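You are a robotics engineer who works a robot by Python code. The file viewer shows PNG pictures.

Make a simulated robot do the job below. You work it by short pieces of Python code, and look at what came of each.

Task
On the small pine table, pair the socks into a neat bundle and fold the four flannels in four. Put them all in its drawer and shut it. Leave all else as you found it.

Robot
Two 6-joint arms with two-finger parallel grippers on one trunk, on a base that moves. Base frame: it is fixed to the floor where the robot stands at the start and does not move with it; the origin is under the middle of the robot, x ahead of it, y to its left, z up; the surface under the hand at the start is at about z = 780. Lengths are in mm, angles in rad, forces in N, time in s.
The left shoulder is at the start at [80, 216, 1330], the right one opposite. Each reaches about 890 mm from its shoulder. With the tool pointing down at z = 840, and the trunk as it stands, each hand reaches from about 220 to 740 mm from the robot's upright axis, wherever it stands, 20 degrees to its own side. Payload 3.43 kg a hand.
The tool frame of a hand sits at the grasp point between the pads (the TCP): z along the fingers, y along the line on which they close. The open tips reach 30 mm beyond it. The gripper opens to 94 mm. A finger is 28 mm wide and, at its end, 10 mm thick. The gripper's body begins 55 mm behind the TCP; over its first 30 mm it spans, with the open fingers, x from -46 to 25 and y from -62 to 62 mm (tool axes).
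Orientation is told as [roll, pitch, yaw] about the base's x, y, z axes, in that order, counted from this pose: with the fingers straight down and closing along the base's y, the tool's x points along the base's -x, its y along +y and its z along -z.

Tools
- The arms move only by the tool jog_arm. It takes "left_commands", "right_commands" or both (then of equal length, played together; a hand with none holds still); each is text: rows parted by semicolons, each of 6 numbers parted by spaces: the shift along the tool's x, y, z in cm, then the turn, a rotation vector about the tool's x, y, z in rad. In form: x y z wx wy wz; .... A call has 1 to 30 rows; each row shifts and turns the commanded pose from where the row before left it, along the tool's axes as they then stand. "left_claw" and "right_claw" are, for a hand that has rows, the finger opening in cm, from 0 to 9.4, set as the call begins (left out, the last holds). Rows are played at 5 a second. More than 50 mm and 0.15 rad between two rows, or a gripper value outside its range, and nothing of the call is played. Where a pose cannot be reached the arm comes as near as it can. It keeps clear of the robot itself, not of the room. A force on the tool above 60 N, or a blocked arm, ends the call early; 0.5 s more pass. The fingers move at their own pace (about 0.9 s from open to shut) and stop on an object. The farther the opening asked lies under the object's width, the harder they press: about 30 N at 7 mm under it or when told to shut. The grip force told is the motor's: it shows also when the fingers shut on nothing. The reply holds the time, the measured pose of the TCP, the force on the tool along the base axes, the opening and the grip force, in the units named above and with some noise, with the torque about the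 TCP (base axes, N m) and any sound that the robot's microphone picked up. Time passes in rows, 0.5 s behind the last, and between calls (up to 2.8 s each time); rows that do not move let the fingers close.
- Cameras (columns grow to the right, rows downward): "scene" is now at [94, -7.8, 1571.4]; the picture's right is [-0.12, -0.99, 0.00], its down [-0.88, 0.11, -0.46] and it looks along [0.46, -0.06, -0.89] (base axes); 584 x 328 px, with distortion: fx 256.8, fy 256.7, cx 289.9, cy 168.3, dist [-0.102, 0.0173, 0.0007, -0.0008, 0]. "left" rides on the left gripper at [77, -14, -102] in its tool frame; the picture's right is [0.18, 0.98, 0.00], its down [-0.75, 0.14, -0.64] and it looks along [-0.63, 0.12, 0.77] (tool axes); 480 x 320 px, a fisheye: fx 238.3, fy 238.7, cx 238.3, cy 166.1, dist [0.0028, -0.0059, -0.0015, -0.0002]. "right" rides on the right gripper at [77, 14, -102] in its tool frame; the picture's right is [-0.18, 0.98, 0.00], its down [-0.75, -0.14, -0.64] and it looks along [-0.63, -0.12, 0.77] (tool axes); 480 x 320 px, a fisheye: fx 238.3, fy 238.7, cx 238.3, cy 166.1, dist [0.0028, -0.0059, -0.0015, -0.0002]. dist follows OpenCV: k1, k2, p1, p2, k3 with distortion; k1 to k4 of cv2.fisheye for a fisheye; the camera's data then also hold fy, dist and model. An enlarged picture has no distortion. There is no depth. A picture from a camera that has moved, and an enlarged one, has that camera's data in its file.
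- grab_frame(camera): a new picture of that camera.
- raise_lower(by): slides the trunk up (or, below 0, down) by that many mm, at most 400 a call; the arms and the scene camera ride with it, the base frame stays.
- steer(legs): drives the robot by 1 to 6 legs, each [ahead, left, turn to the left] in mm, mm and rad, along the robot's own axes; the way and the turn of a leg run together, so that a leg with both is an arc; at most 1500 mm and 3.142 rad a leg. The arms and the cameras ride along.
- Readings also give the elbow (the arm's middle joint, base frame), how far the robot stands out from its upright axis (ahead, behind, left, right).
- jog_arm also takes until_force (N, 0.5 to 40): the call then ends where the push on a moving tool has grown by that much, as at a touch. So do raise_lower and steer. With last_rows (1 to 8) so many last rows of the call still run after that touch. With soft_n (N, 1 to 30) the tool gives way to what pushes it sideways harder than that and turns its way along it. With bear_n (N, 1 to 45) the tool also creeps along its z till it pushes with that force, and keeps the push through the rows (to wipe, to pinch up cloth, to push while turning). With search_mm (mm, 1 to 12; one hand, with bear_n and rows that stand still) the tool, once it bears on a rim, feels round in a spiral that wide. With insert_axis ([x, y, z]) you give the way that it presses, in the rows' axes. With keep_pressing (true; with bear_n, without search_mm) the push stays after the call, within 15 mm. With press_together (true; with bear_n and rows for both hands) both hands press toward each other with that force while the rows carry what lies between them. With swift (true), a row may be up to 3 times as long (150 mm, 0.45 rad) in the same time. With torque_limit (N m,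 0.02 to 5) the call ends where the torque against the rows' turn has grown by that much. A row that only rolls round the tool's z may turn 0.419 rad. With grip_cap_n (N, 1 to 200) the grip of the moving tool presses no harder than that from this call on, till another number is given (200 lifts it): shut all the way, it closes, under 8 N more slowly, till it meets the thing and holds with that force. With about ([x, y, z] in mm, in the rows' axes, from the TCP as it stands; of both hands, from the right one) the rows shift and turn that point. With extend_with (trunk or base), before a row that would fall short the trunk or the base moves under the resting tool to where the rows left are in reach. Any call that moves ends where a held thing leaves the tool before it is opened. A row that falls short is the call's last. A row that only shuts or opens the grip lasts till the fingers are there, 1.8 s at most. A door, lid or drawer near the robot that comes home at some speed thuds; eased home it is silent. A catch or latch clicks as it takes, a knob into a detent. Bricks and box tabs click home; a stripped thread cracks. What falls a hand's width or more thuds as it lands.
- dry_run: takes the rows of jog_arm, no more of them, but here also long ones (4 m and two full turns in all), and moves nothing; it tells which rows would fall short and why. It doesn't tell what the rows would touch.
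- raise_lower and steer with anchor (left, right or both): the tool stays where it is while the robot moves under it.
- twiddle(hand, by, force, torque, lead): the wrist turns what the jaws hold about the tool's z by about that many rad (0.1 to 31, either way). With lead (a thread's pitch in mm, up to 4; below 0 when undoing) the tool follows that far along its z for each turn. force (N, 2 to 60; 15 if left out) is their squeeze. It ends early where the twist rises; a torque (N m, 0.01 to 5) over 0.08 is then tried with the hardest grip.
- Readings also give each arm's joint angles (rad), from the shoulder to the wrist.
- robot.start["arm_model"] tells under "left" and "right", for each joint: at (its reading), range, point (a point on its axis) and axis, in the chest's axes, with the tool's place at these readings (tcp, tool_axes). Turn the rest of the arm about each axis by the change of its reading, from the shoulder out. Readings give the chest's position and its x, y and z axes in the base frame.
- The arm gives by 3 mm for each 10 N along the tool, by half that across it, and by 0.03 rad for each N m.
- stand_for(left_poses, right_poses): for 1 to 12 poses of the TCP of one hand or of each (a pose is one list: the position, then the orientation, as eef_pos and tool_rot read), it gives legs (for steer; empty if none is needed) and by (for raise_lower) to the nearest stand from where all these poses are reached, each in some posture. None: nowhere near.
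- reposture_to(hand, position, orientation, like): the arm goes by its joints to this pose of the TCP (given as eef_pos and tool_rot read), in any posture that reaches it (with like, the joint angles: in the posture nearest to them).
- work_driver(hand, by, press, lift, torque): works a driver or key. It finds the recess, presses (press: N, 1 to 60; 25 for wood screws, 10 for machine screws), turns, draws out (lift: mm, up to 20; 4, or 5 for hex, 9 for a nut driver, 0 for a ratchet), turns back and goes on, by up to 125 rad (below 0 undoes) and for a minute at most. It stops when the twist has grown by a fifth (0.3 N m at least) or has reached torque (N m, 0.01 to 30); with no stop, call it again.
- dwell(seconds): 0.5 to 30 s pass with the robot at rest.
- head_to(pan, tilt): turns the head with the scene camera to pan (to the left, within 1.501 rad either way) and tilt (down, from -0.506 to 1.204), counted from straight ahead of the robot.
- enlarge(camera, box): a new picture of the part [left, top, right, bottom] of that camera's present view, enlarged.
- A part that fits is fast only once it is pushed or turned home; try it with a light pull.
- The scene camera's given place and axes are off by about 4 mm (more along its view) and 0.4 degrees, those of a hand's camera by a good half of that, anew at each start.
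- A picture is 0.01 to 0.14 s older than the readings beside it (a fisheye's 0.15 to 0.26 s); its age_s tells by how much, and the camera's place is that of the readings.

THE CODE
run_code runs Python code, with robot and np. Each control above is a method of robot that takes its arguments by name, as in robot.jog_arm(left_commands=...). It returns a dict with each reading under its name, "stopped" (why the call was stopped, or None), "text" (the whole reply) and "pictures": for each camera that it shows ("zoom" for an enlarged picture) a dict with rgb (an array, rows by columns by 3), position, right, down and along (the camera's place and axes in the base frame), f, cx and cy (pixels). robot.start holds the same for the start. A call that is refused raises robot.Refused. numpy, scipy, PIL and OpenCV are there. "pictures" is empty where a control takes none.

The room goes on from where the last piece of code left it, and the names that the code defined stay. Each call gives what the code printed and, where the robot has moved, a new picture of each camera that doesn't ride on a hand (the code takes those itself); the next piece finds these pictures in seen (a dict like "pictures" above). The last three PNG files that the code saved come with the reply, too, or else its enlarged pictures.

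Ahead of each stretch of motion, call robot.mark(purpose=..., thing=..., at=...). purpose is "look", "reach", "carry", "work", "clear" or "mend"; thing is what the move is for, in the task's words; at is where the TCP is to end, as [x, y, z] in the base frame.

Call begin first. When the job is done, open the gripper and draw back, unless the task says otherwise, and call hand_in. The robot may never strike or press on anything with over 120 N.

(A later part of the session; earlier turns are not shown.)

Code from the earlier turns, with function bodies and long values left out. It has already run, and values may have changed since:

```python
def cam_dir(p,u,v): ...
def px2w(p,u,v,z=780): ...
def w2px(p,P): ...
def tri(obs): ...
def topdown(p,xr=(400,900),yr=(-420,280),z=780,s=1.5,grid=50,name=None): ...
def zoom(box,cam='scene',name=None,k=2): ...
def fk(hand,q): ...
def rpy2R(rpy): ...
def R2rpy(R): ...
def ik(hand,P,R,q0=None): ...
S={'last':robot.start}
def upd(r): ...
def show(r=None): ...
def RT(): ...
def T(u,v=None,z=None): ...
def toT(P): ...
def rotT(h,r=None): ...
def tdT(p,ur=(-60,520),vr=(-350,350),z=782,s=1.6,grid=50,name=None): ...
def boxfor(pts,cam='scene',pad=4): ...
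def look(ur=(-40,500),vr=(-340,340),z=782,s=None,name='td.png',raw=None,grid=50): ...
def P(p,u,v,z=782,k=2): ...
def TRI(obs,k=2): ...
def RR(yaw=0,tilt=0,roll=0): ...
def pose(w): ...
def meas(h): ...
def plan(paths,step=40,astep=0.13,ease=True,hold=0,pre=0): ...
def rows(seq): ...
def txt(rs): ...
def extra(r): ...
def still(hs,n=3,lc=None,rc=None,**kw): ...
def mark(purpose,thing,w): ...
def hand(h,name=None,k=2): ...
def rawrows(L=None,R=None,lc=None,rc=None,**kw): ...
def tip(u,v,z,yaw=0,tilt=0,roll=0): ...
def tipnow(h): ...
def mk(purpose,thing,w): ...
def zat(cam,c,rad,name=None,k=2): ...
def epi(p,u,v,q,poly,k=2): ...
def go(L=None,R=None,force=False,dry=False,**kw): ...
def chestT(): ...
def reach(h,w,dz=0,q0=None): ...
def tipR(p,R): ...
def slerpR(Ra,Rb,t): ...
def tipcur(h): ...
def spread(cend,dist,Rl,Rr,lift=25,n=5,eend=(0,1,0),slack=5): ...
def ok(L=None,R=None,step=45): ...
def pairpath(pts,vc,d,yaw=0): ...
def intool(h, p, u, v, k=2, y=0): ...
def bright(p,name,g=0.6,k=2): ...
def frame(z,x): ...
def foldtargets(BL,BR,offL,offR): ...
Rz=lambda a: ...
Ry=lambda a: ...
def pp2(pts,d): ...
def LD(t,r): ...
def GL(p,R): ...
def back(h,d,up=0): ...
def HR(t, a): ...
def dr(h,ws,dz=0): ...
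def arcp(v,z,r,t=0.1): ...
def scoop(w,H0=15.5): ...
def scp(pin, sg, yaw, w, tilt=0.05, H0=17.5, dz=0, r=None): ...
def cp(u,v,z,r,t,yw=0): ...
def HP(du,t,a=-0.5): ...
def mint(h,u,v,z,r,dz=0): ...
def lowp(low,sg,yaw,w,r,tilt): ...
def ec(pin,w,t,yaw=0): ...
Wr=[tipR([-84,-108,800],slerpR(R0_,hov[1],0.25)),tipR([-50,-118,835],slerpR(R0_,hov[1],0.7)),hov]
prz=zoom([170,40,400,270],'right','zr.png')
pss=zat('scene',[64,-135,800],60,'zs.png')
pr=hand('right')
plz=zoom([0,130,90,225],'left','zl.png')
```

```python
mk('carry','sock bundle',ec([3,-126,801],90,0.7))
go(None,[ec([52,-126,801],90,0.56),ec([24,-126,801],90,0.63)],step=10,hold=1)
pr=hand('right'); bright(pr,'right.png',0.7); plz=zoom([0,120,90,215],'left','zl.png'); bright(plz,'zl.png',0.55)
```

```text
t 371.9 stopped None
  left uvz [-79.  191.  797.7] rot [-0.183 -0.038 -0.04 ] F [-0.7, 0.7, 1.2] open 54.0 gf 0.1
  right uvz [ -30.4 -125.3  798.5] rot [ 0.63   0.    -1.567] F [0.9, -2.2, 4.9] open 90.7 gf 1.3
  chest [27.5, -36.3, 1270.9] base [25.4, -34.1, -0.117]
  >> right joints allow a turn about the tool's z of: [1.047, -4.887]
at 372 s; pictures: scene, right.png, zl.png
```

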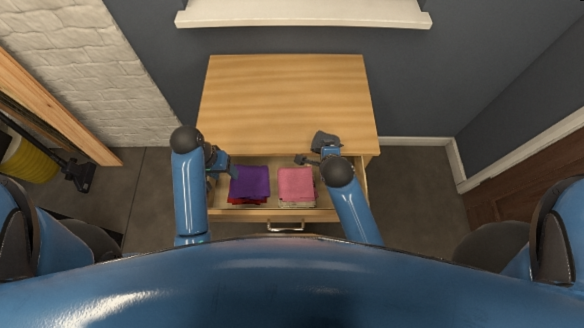

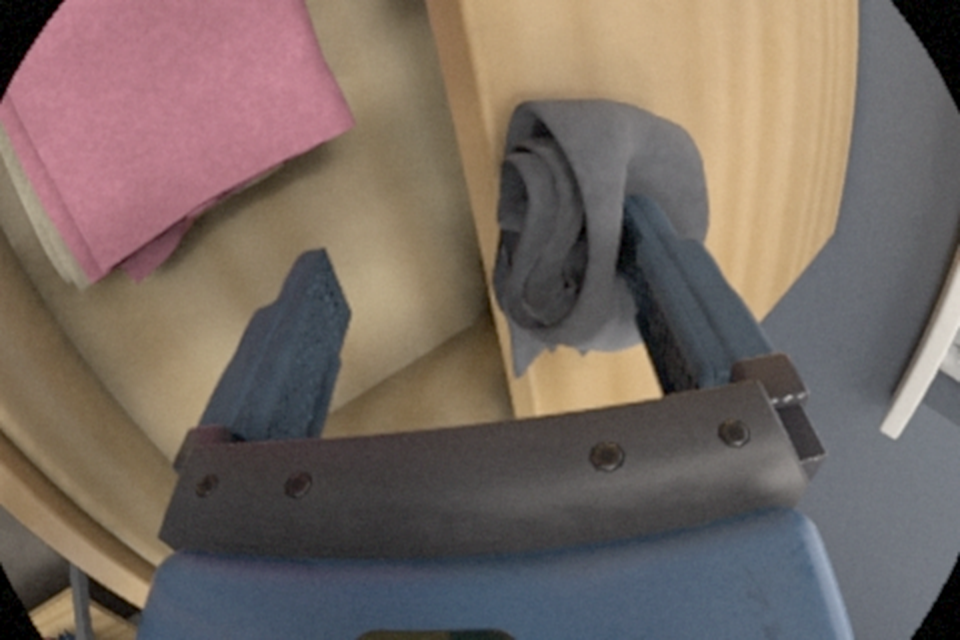

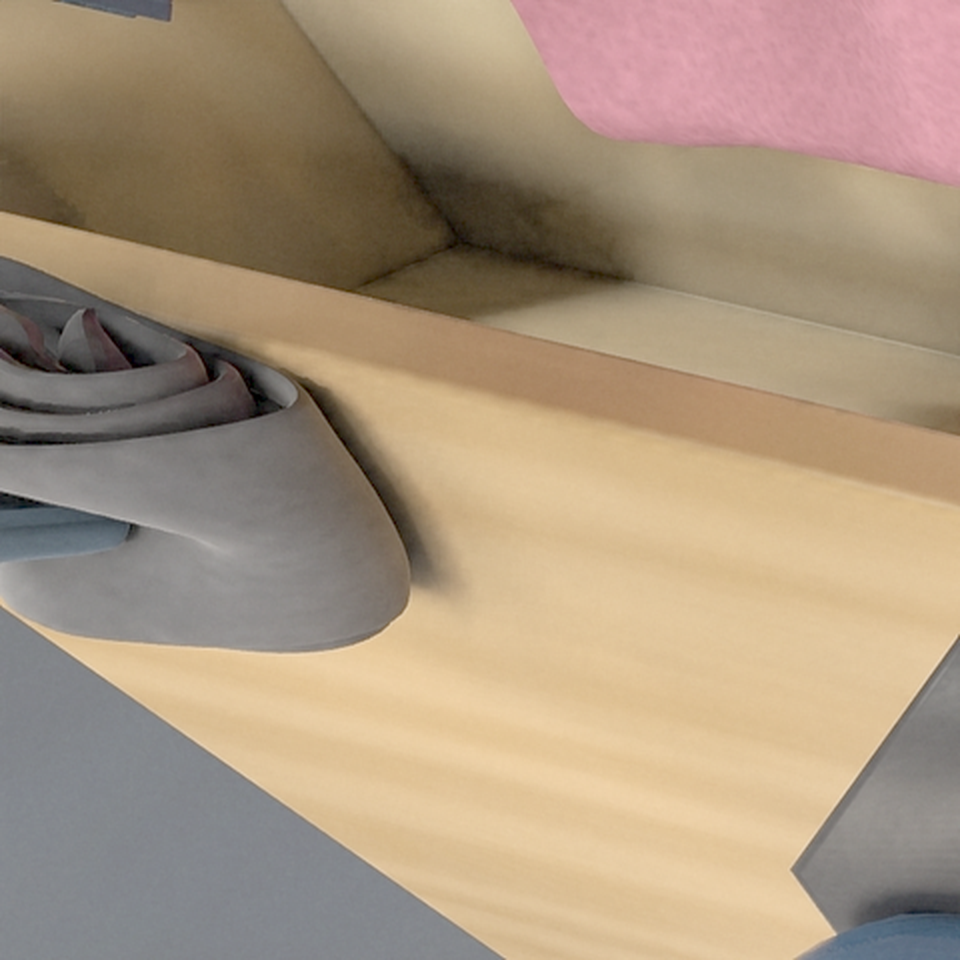

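```python
go(None,[ec([12,-126,801],75,0.74),ec([2,-126,802],58,0.84)],rc=58,step=10,astep=0.08,hold=1)
pr=hand('right'); bright(pr,'right.png',0.7); prz=zoom([170,30,370,210],'right','zr.png'); bright(prz,'zr.png',0.55)
```

```text
t 373.2 stopped None
  left uvz [-79.2 191.  797.7] rot [-0.183 -0.038 -0.04 ] F [-0.8, 0.8, 1.2] open 54.0 gf 0.0
  right uvz [ -40.1 -124.8  800.4] rot [ 0.838  0.    -1.574] F [0.1, 0.2, 4.0] open 58.0 gf 0.5
  chest [27.3, -36.4, 1270.8] base [25.4, -34.1, -0.117]
  >> right joints allow a turn about the tool's z of: [0.873, -5.061]
at 373 s; pictures: scene, right.png, zr.png
```

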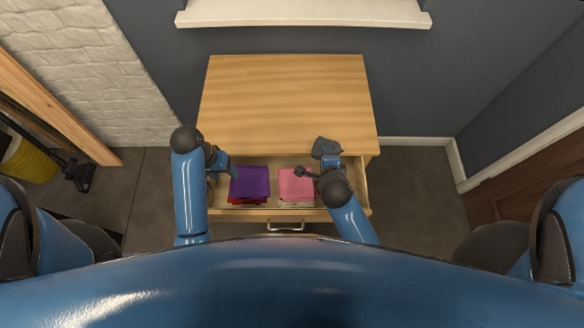

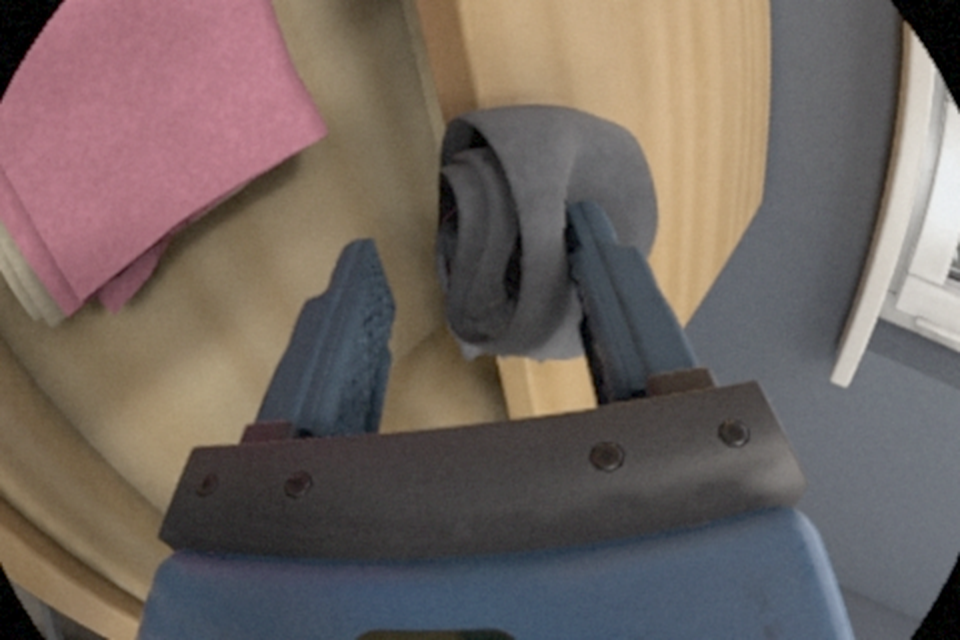

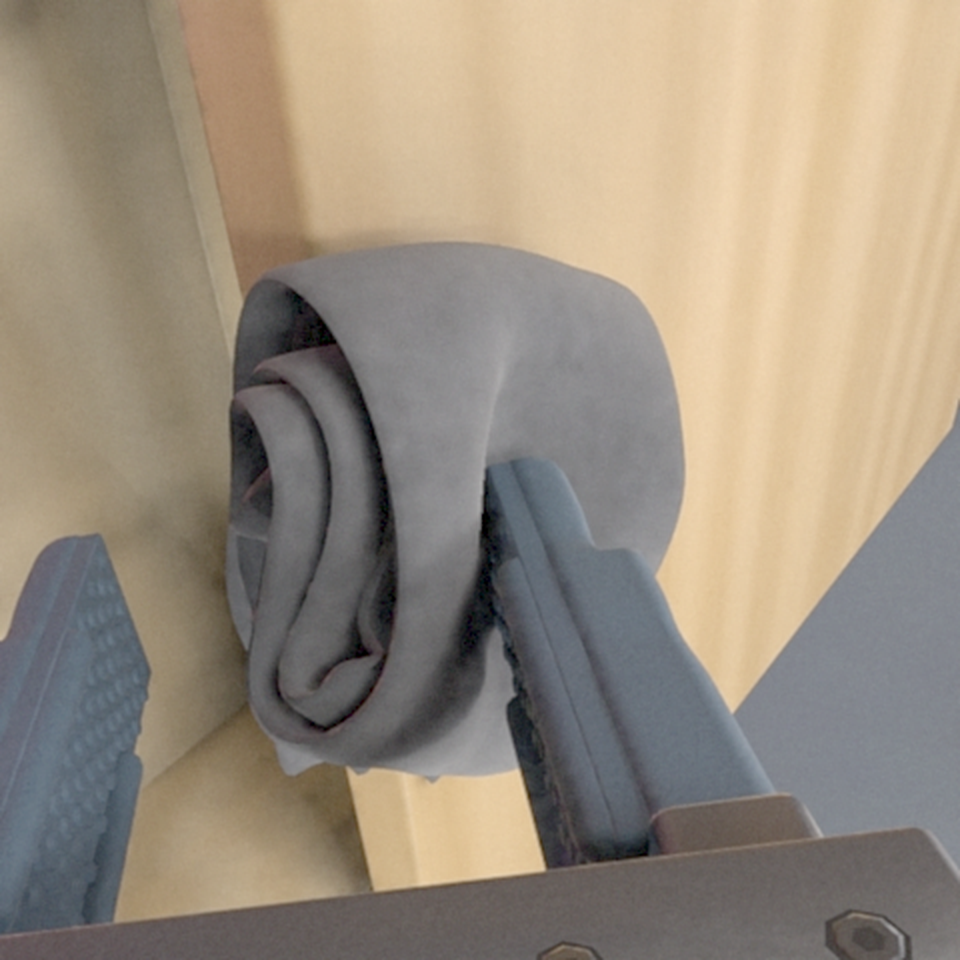

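```python
for q,z in [((232,540),783),((236,340),790),((290,772),781),((250,700),790),((395,500),818),((345,770),770),((300,250),780)]: print(q,P(prz,*q,z))
plz=zoom([0,100,90,195],'left','zl.png'); bright(plz,'zl.png',0.55)
```

```text
(232, 540) [ -32.  -111.4  783. ]
(236, 340) [-28.7 -83.3 790. ]
(290, 772) [ -31.5 -160.2  781. ]
(250, 700) [ -41.9 -131.8  790. ]
(395, 500) [-35.2 -96.3 818. ]
(345, 770) [  -8.7 -184.1  770. ]
(300, 250) [ -4.8 -80.3 780. ]
at 373 s; pictures: zl.png
```

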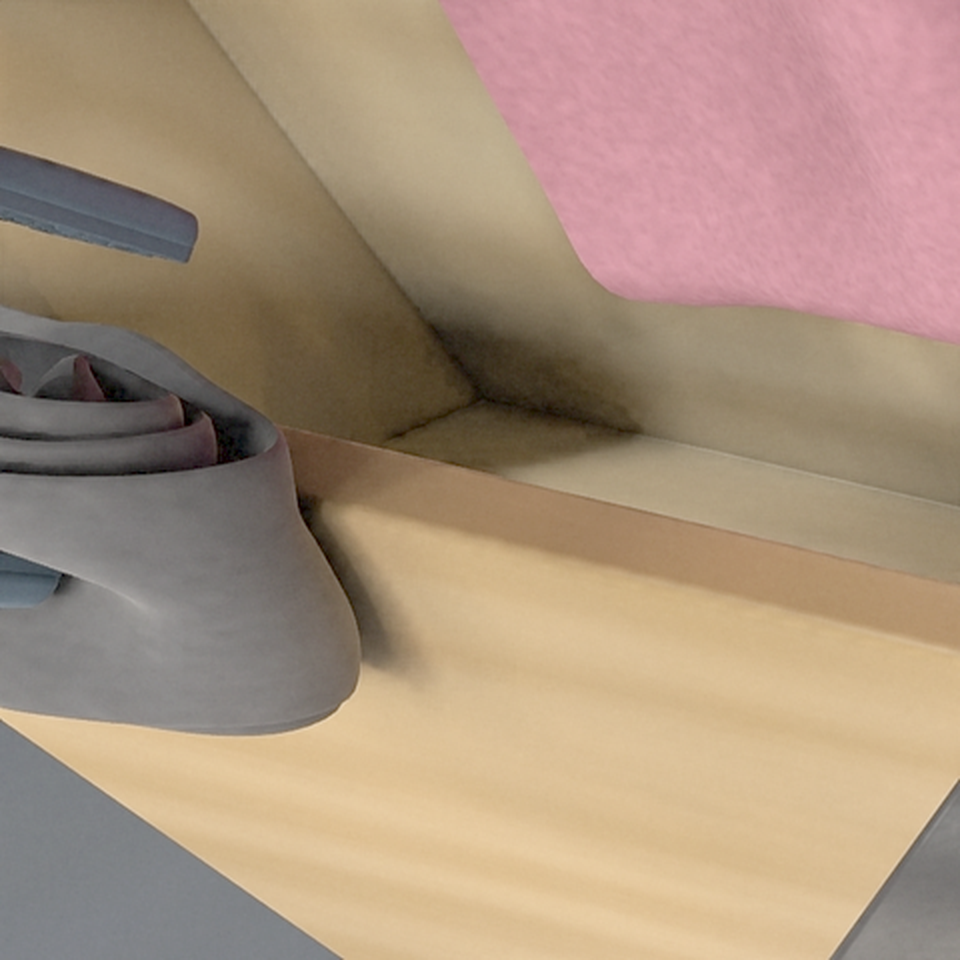

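```python
mk('reach','sock bundle',ec([1,-126,799],18,1.05))
go(None,[ec([1.5,-126,802],42,1.02)],rc=42,step=12,astep=0.1,quiet=True)
go(None,[ec([1,-126,799.5],18,1.05)],rc=0,step=12,astep=0.1,hold=3)
print(tipnow('right'))
pr=hand('right'); bright(pr,'right.png',0.7); prz=zoom([150,30,350,210],'right','zr.png'); bright(prz,'zr.png',0.55); plz=zoom([0,100,90,195],'left','zl.png'); bright(plz,'zl.png',0.55)
```

```text
t 376.3 stopped None
  left uvz [-79.3 190.9 797.8] rot [-0.183 -0.038 -0.04 ] F [-0.8, 0.8, 1.1] open 54.0 gf 0.1
  right uvz [ -29.5 -124.8  807.6] rot [ 1.051  0.    -1.574] F [1.3, 1.1, 8.3] open 12.6 gf 27.3
  chest [27.1, -36.4, 1270.9] base [25.4, -34.2, -0.117]
  >> right joints allow a turn about the tool's z of: [0.524, -5.236]
[  -3.5 -124.9  792.7]
at 379 s; pictures: scene, right.png, zr.png, zl.png
```

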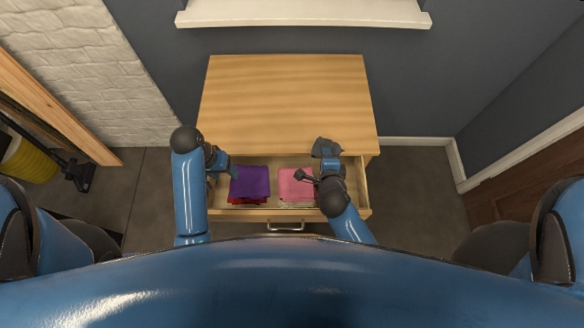

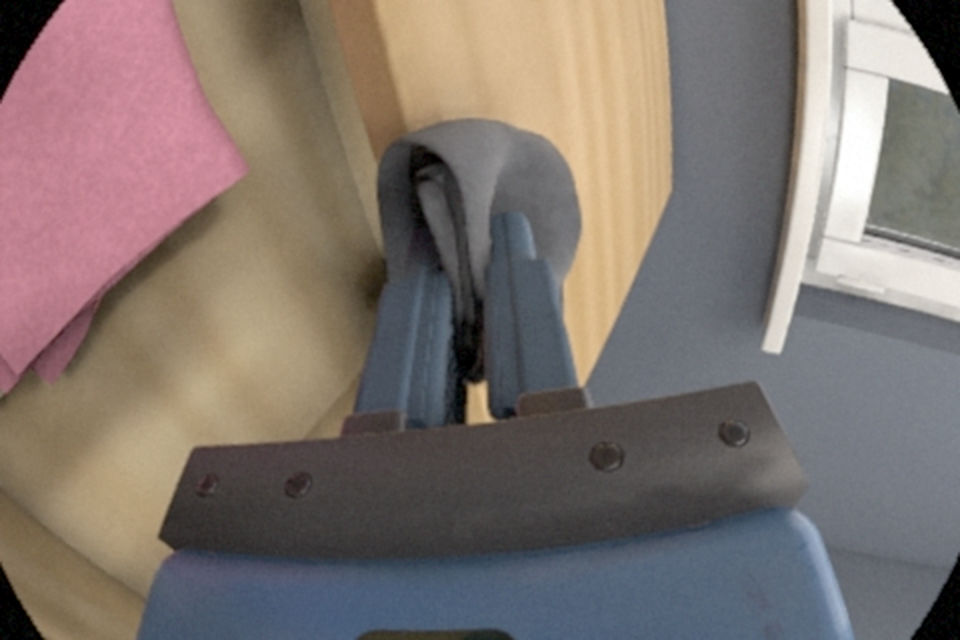

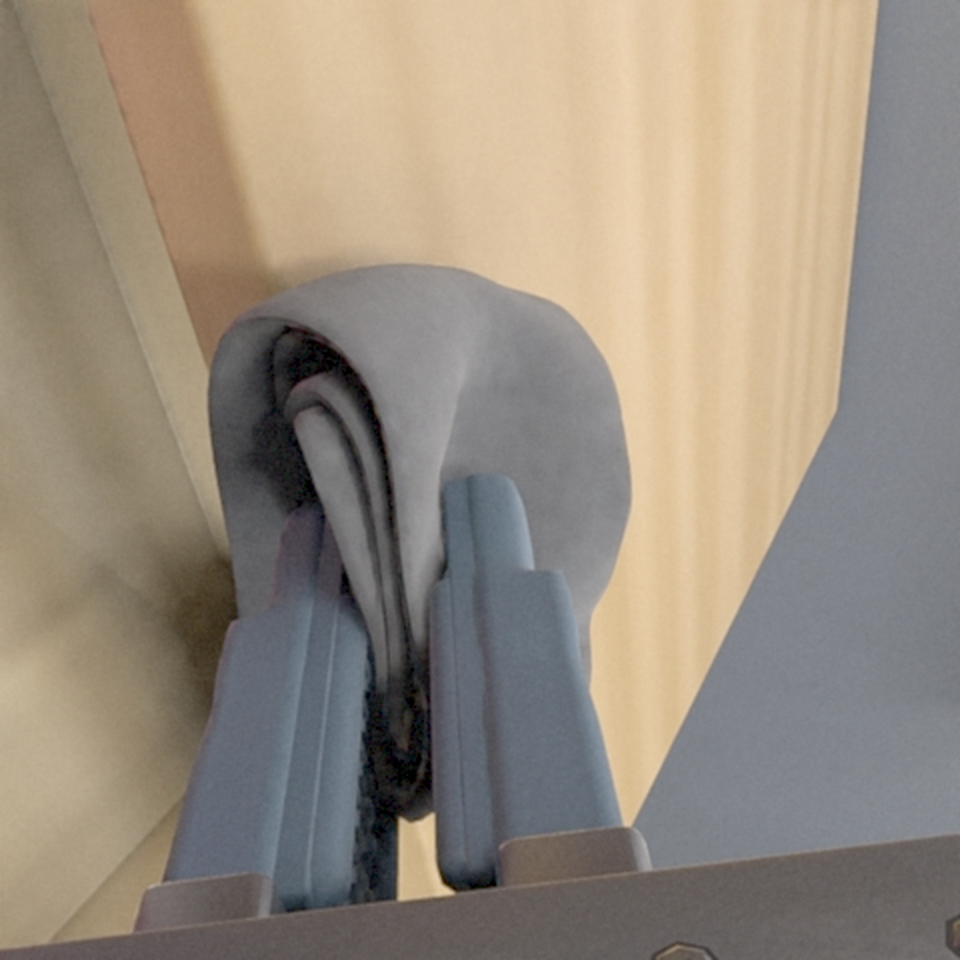

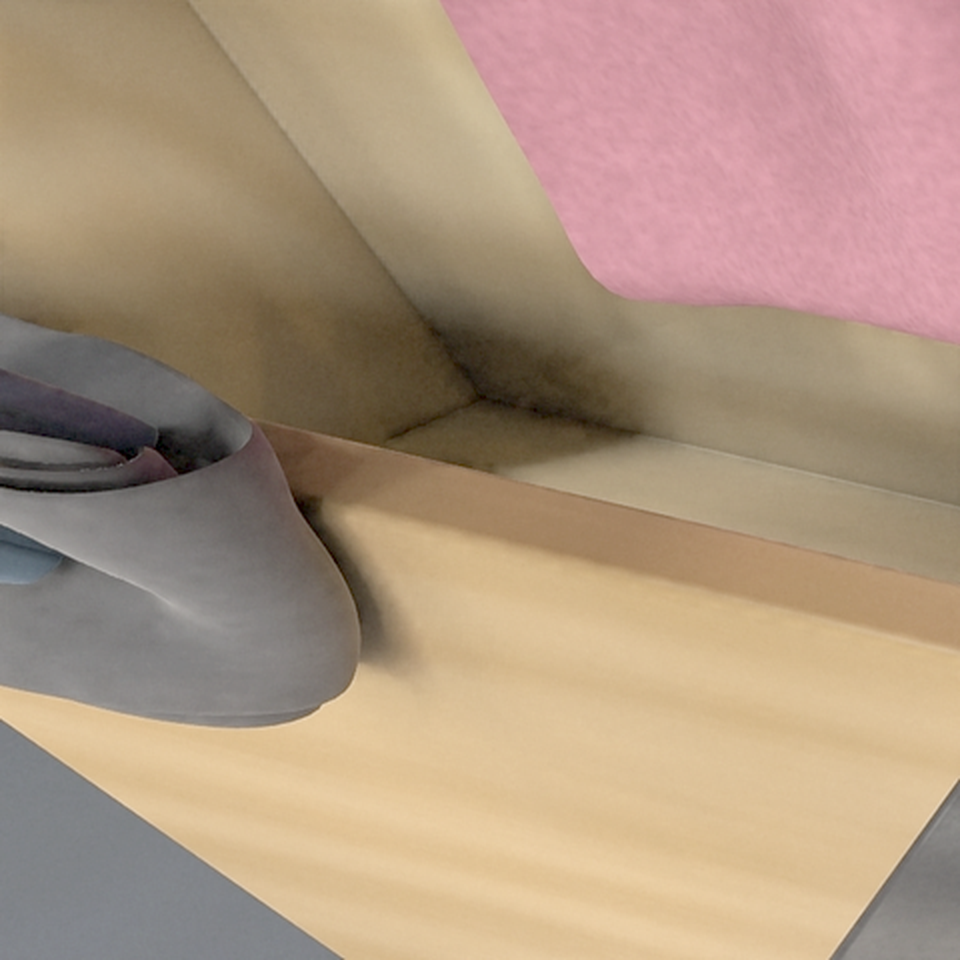

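```python
seq=[ec([1.5,-126,802],42,1.02),ec([2,-126,803],66,0.95),ec([2,-126,803],66,1.25),ec([2,-126,803],46,1.32),ec([1,-126,802],30,1.22),ec([1,-126,800],18,1.1)]
print(dr('right',seq))
mk('mend','sock bundle',seq[-1])
go(None,[seq[0]],rc=42,step=12,astep=0.1,quiet=True)
go(None,[seq[1]],rc=66,step=12,astep=0.1,hold=1)
pr=hand('right'); bright(pr,'right.png',0.7); prz=zoom([150,30,350,210],'right','zr.png'); bright(prz,'zr.png',0.55); plz=zoom([0,100,90,195],'left','zl.png'); bright(plz,'zl.png',0.55)
```

```text
every row is in reach
t 380.9 stopped None
  left uvz [-79.2 191.  797.9] rot [-0.183 -0.038 -0.04 ] F [-0.8, 0.7, 1.2] open 54.0 gf 0.1
  right uvz [ -42.3 -125.4  793.3] rot [ 0.951  0.002 -1.572] F [0.3, 1.5, 5.1] open 65.9 gf 0.2
  chest [27.1, -36.3, 1270.8] base [25.4, -34.1, -0.117]
  >> right joints allow a turn about the tool's z of: [0.698, -5.236]
at 381 s; pictures: scene, right.png, zr.png, zl.png
```

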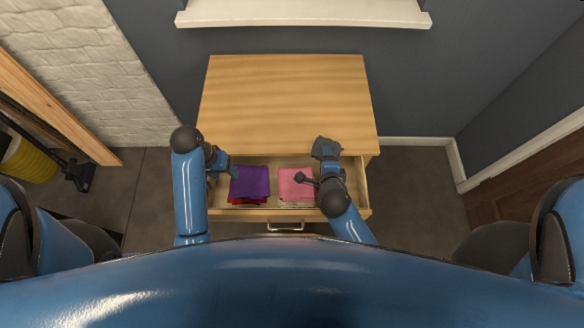

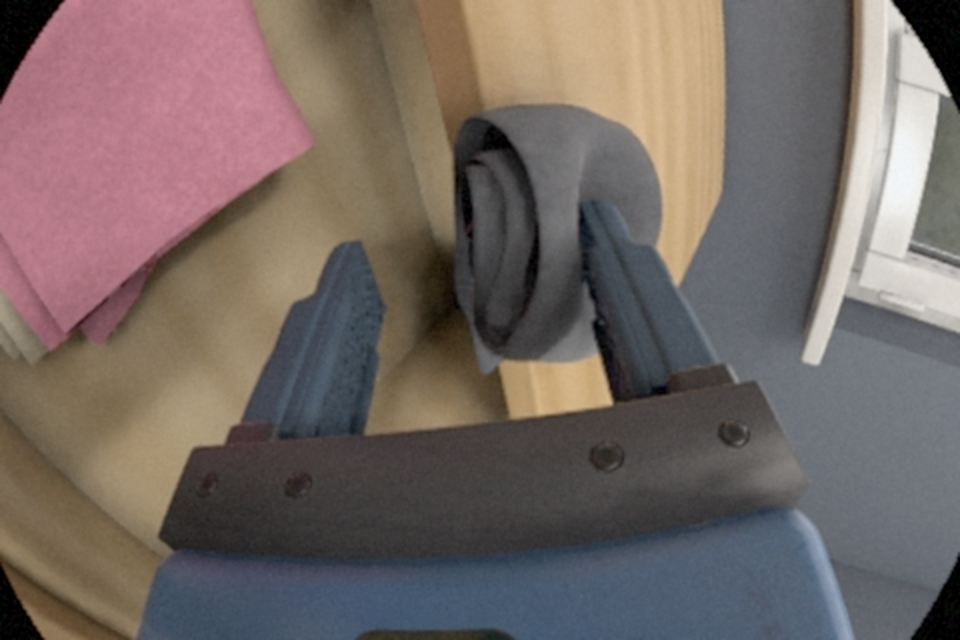

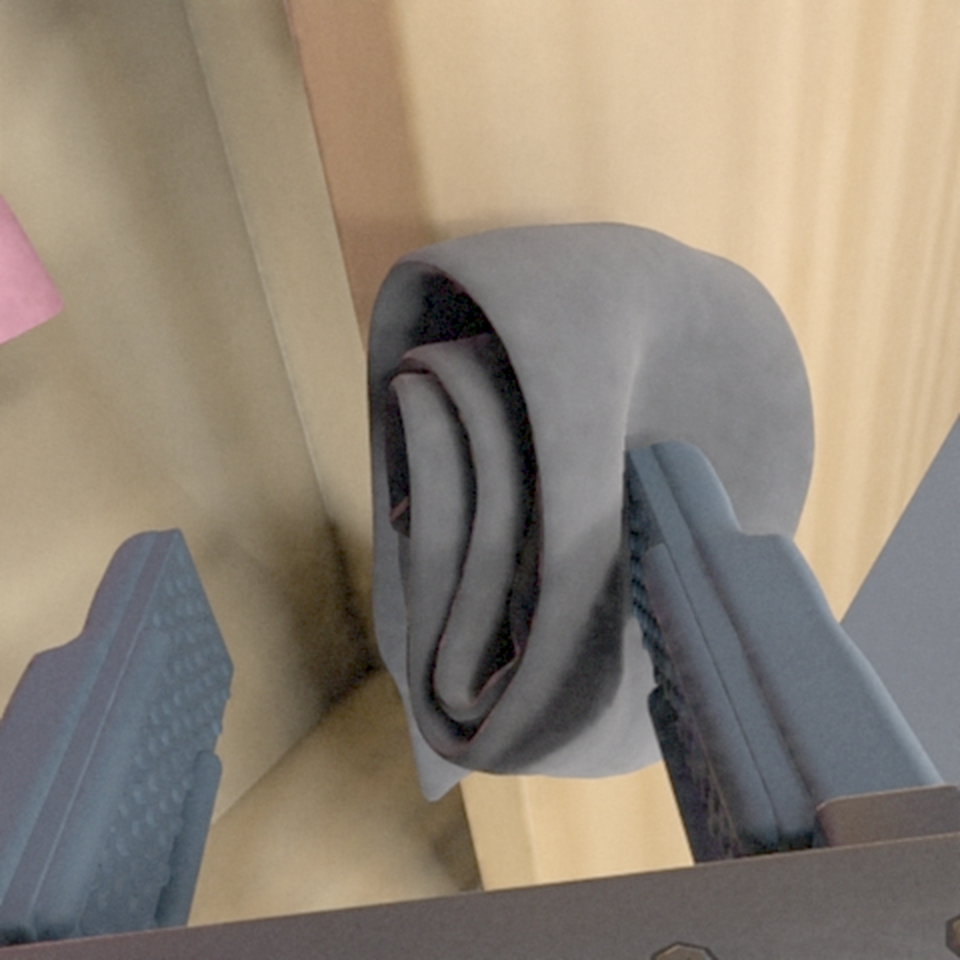

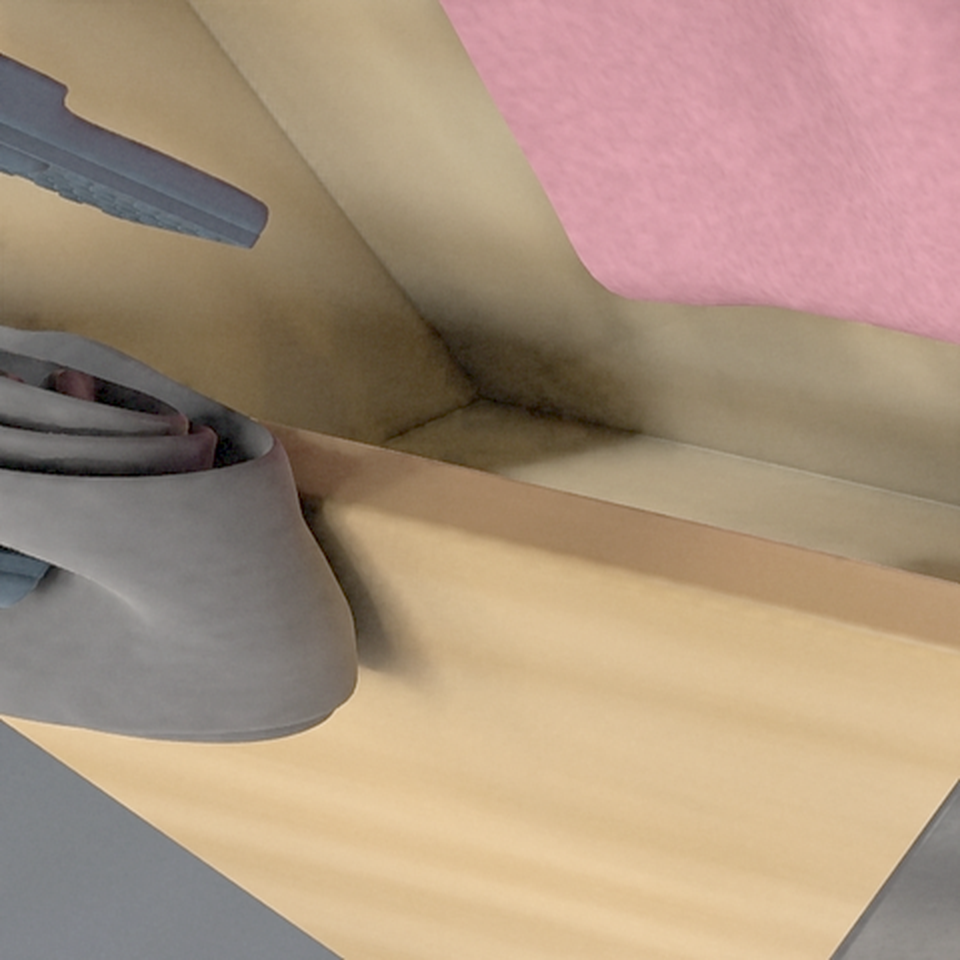

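```python
for a in [(372,520),(374,600),(385,665)]:
    best=min([(TRI([(prz,)+a,(plz,x,y)])[1][0],x,y,TRI([(prz,)+a,(plz,x,y)])[0]) for x,y in [(0,326),(30,333),(65,331),(100,340),(150,362),(200,392),(250,415)]],key=lambda t:t[0]); print(a,best)
print(P(prz,430,800,778),P(prz,430,800,770))
```

```text
(372, 520) (0.8, 150, 362, array([ -22.4, -116.3,  773.4]))
(374, 600) (0.2, 0, 326, array([ -34.3, -120.9,  783. ]))
(385, 665) (0.2, 65, 331, array([ -19.3, -148.5,  766.5]))
[ -28.4 -170.   778. ] [ -20.3 -181.1  770. ]
at 381 s; pictures: none, as the robot has not moved
```

```python
go(None,[ec([2,-126,803],66,1.27)],step=14,astep=0.11,quiet=True)
go(None,[ec([2,-126,803],46,1.33)],rc=46,step=14,astep=0.1,quiet=True)
go(None,[ec([1.5,-126,802.5],30,1.25)],rc=30,step=14,astep=0.1,hold=1)
pr=hand('right'); bright(pr,'right.png',0.7); prz=zoom([150,30,350,210],'right','zr.png'); bright(prz,'zr.png',0.55); plz=zoom([0,100,90,195],'left','zl.png'); bright(plz,'zl.png',0.55)
```

```text
t 384.0 stopped None
  left uvz [-79.2 191.  797.7] rot [-0.183 -0.038 -0.04 ] F [-0.7, 0.8, 1.2] open 54.0 gf 0.1
  right uvz [ -32.2 -125.6  796.4] rot [ 1.255  0.    -1.564] F [-0.5, 0.1, 2.7] open 30.2 gf 0.9
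  chest [27.1, -36.3, 1270.8] base [25.4, -34.1, -0.117]
  >> right joints allow a turn about the tool's z of: [0.175, -5.76]
at 384 s; pictures: scene, right.png, zr.png, zl.png
```

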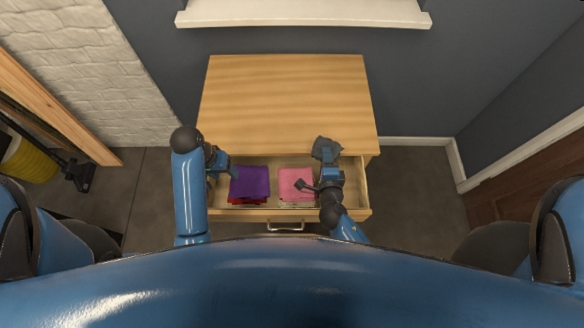

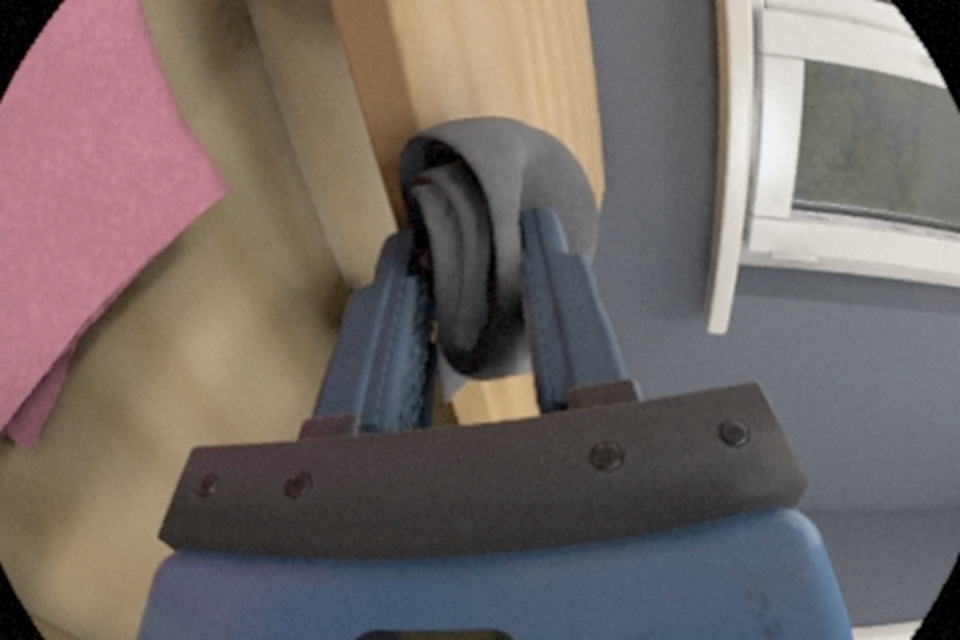

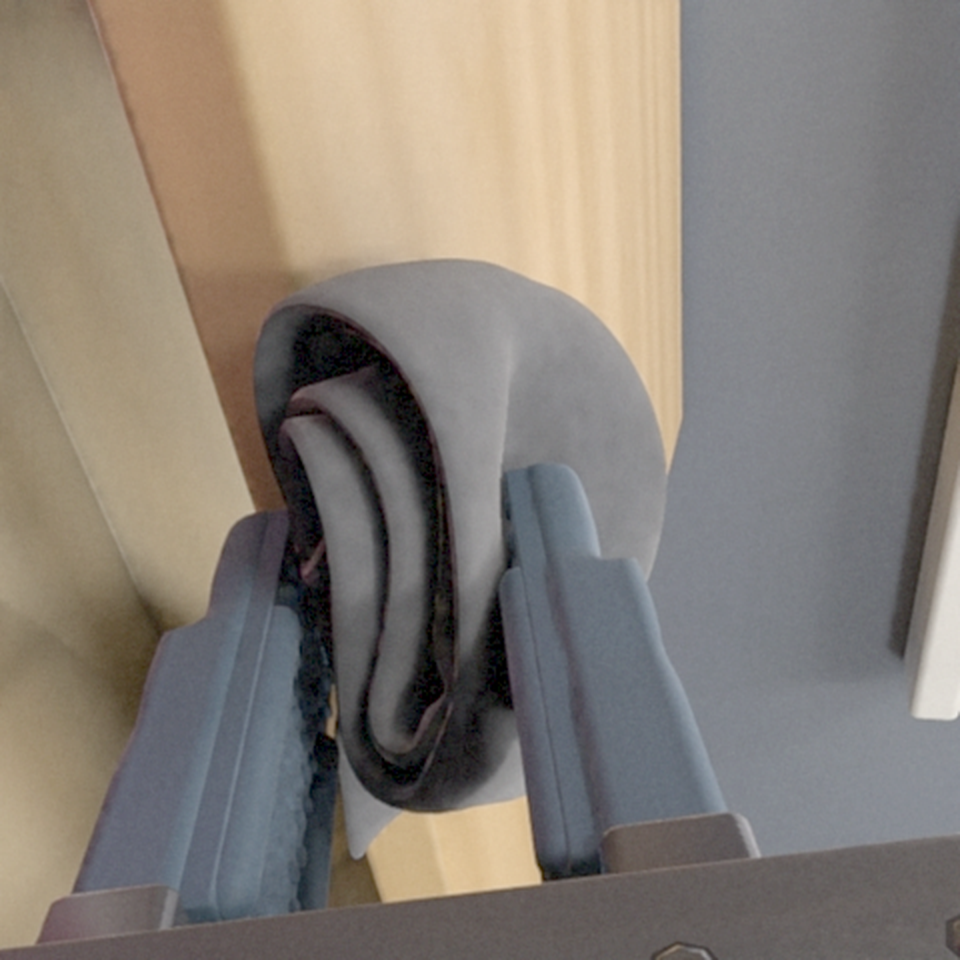

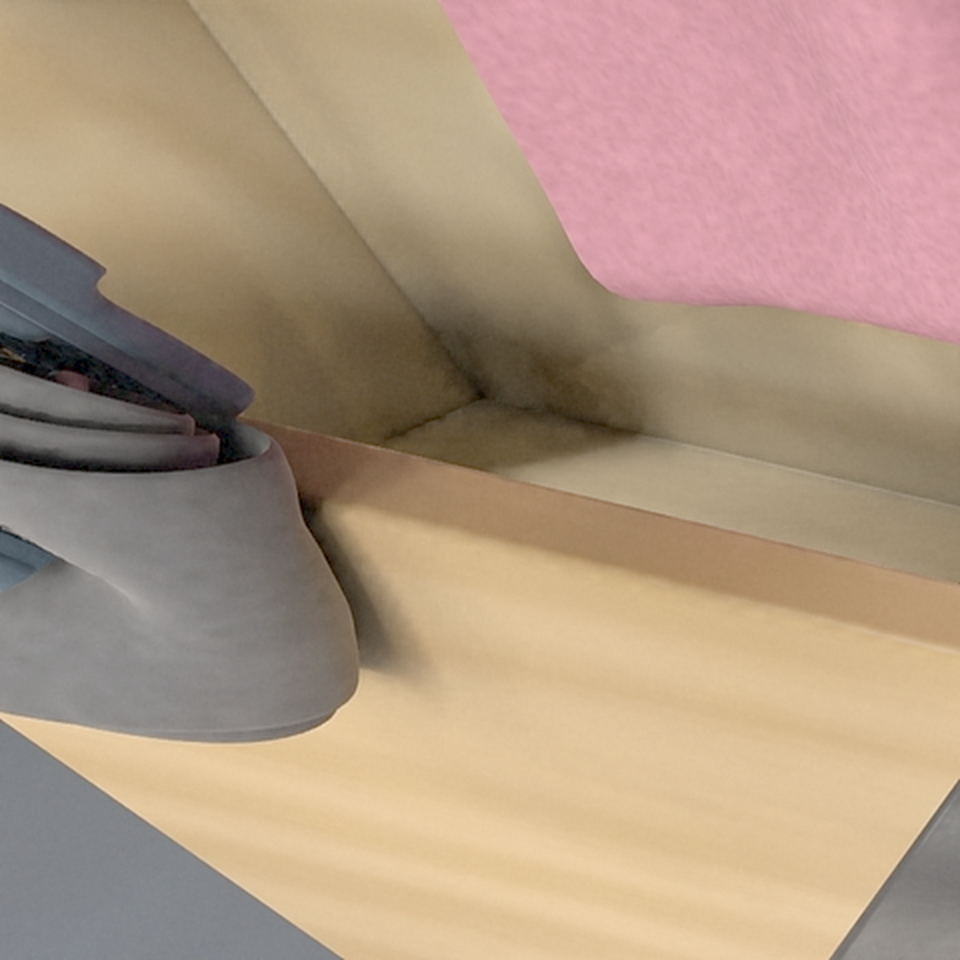

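```python
import inspect
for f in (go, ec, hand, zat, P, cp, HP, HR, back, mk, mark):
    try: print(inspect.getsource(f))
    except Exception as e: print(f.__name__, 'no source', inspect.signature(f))
a=hand('right','r0'); b=hand('left','l0')
print(a.keys() if hasattr(a,'keys') else type(a))
```

```text
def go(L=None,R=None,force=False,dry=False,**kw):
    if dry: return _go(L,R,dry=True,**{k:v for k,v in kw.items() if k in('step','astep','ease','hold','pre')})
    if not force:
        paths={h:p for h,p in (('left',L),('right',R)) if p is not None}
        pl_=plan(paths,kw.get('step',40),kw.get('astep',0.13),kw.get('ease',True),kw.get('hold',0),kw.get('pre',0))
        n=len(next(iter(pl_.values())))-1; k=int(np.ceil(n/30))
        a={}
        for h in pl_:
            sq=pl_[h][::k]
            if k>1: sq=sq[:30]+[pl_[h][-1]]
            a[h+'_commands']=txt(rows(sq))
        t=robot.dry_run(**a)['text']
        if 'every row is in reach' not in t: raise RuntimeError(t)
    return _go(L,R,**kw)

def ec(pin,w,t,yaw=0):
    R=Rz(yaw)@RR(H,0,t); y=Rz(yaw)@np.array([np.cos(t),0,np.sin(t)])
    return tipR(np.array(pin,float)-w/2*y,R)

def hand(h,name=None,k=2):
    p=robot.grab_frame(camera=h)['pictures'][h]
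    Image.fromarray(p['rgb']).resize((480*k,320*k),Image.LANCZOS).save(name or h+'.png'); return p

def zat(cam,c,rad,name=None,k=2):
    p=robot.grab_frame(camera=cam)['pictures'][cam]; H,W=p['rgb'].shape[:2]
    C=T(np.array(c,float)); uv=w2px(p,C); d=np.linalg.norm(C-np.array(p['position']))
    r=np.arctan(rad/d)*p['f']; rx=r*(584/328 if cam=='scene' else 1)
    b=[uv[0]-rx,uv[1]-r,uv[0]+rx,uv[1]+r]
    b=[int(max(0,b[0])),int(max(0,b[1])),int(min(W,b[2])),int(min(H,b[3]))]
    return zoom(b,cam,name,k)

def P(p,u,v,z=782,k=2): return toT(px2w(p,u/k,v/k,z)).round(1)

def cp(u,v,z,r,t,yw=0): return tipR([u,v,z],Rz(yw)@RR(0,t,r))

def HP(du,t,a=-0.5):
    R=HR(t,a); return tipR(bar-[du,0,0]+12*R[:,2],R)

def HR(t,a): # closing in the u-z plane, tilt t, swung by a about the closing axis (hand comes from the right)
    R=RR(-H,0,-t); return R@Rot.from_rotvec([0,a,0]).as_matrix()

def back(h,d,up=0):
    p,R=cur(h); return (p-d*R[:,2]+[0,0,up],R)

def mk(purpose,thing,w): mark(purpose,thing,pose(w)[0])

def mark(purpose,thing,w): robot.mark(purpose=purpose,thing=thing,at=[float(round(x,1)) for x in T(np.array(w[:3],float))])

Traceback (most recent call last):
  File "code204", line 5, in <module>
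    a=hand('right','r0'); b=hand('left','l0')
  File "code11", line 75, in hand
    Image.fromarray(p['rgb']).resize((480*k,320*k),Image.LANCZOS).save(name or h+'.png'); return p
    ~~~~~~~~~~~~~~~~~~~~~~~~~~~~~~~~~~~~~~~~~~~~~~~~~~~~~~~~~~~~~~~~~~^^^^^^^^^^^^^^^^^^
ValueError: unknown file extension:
at 384 s; pictures: none, as the robot has not moved
```

```python
a=hand('right','r0.png'); b=hand('left','l0.png'); c=zat('scene',[-60,-80,760],260,'s0.png')
print(meas('right') if True else '')
```

```text
(array([ -32.15668708, -125.61252914,  796.4       ]), array([[-0.00679627,  0.31056634,  0.95052741],
       [ 0.99997691,  0.00211074,  0.00646019],
       [ 0.        ,  0.95054936, -0.31057352]]))
at 384 s; pictures: r0.png, l0.png, s0.png
```

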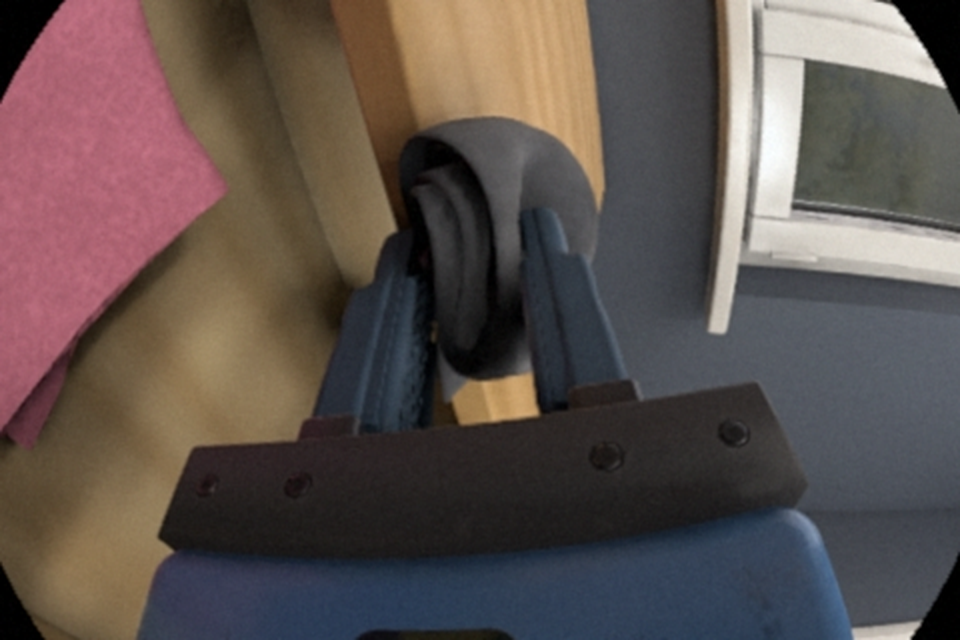

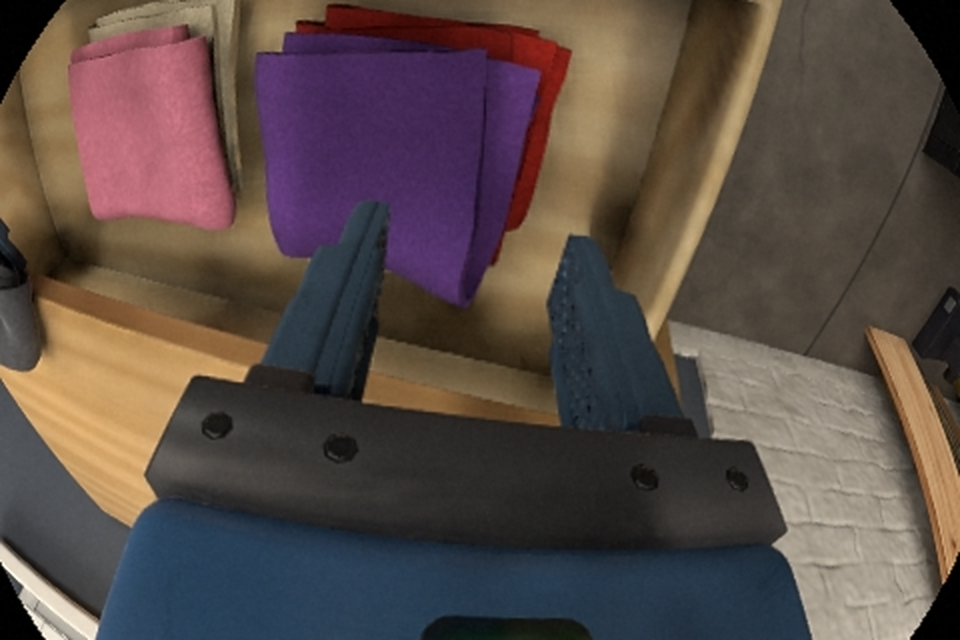

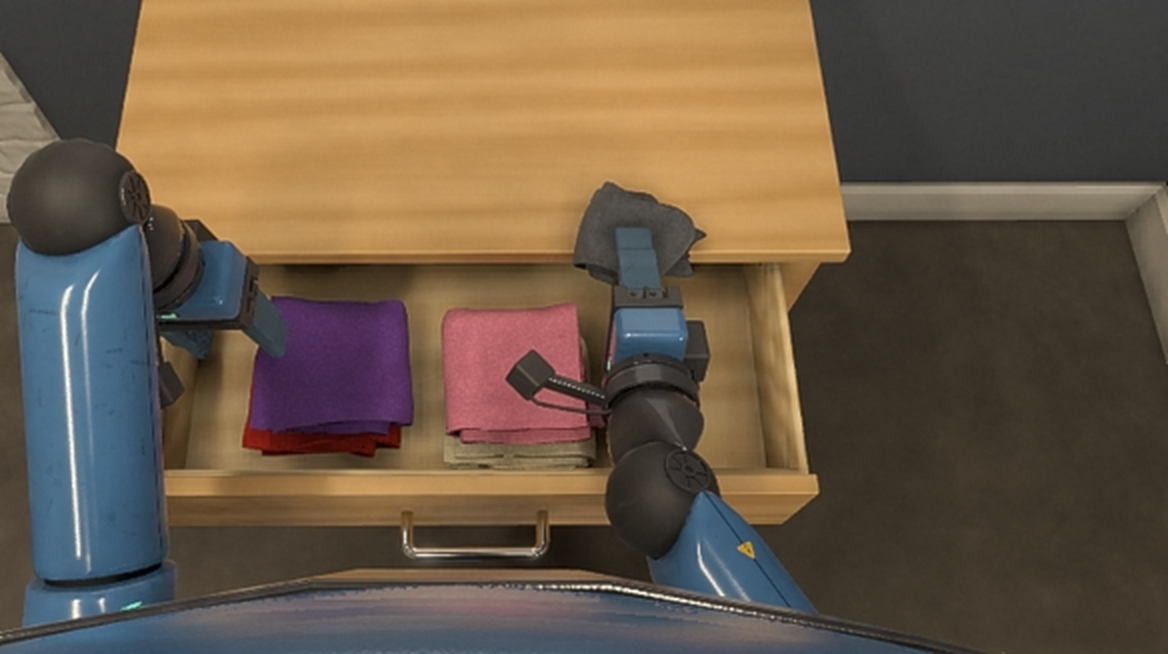

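```python
mk('reach','sock bundle',ec([1,-126,800],18,1.15))
r=go(None,[ec([1,-126,800],18,1.15)],rc=0,hold=3)
a=hand('right','r0.png'); z=zoom([150,40,330,220],'right','r1.png')
```

```text
t 385.3 stopped None
  left uvz [-79.2 191.  797.8] rot [-0.183 -0.038 -0.04 ] F [-0.7, 0.7, 1.2] open 54.0 gf 0.1
  right uvz [ -30.4 -125.5  803.8] rot [ 1.154 -0.002 -1.567] F [2.0, -0.9, 6.2] open 13.7 gf 30.1
  chest [27.2, -36.4, 1270.9] base [25.4, -34.1, -0.117]
  >> right joints allow a turn about the tool's z of: [0.349, -5.411]
at 387 s; pictures: scene, r0.png, r1.png
```

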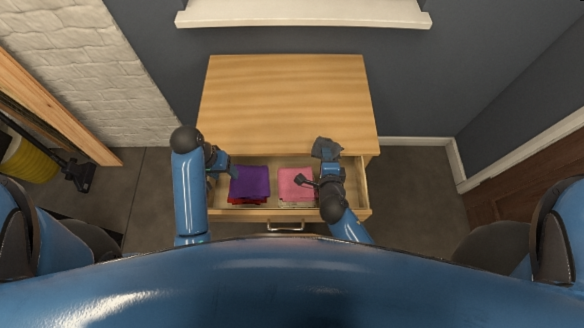

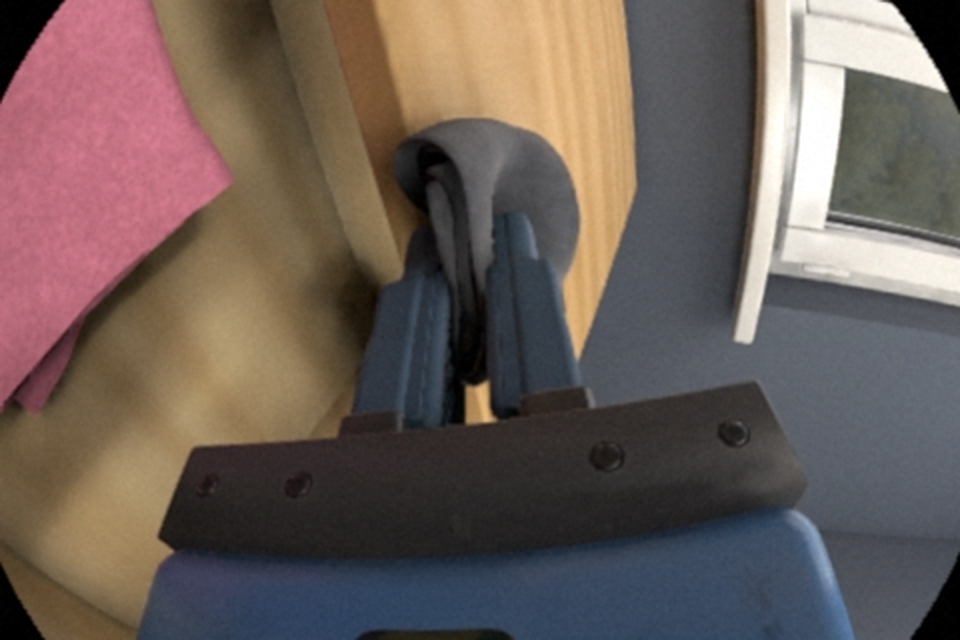

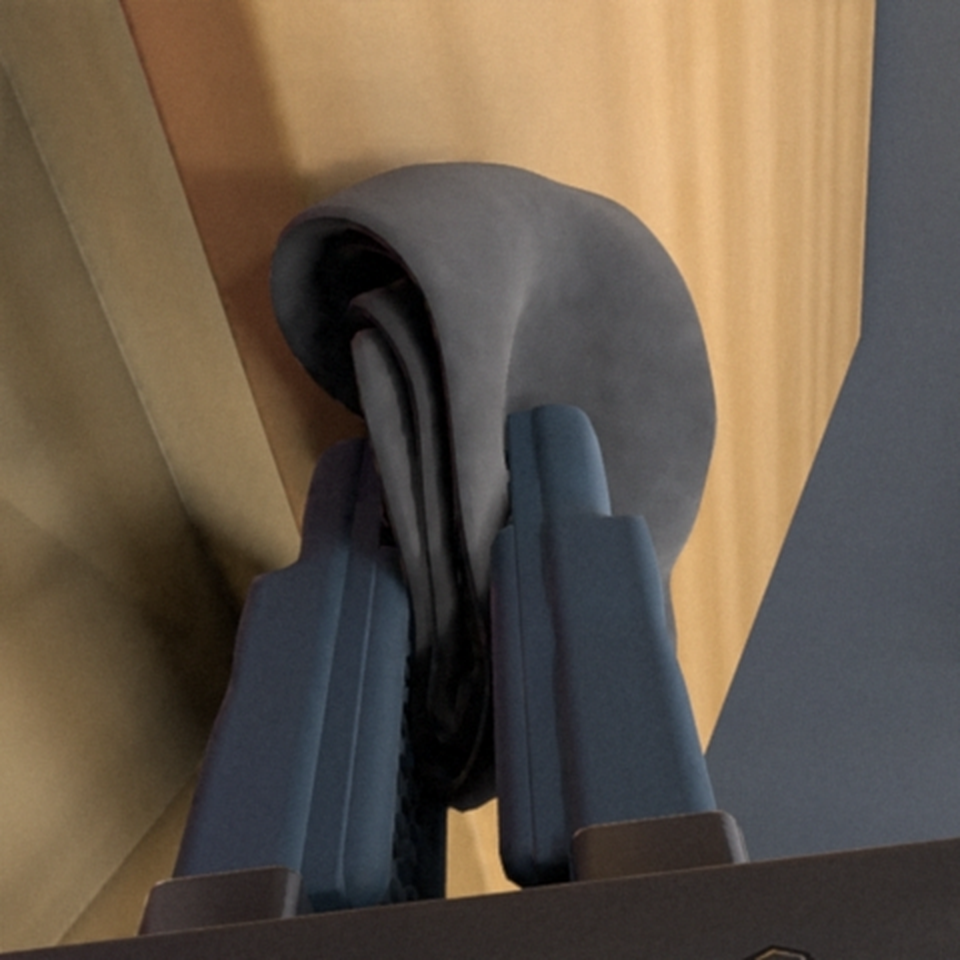

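```python
z=zoom([185,70,275,160],'right','r1.png'); bright(z,'r1.png',2.2)
zl=zoom([0,90,90,200],'left','l1.png'); bright(zl,'l1.png',1.8)
c=zat('scene',[0,-130,790],90,'s0.png')
```

```text
at 389 s; pictures: r1.png, l1.png, s0.png
```

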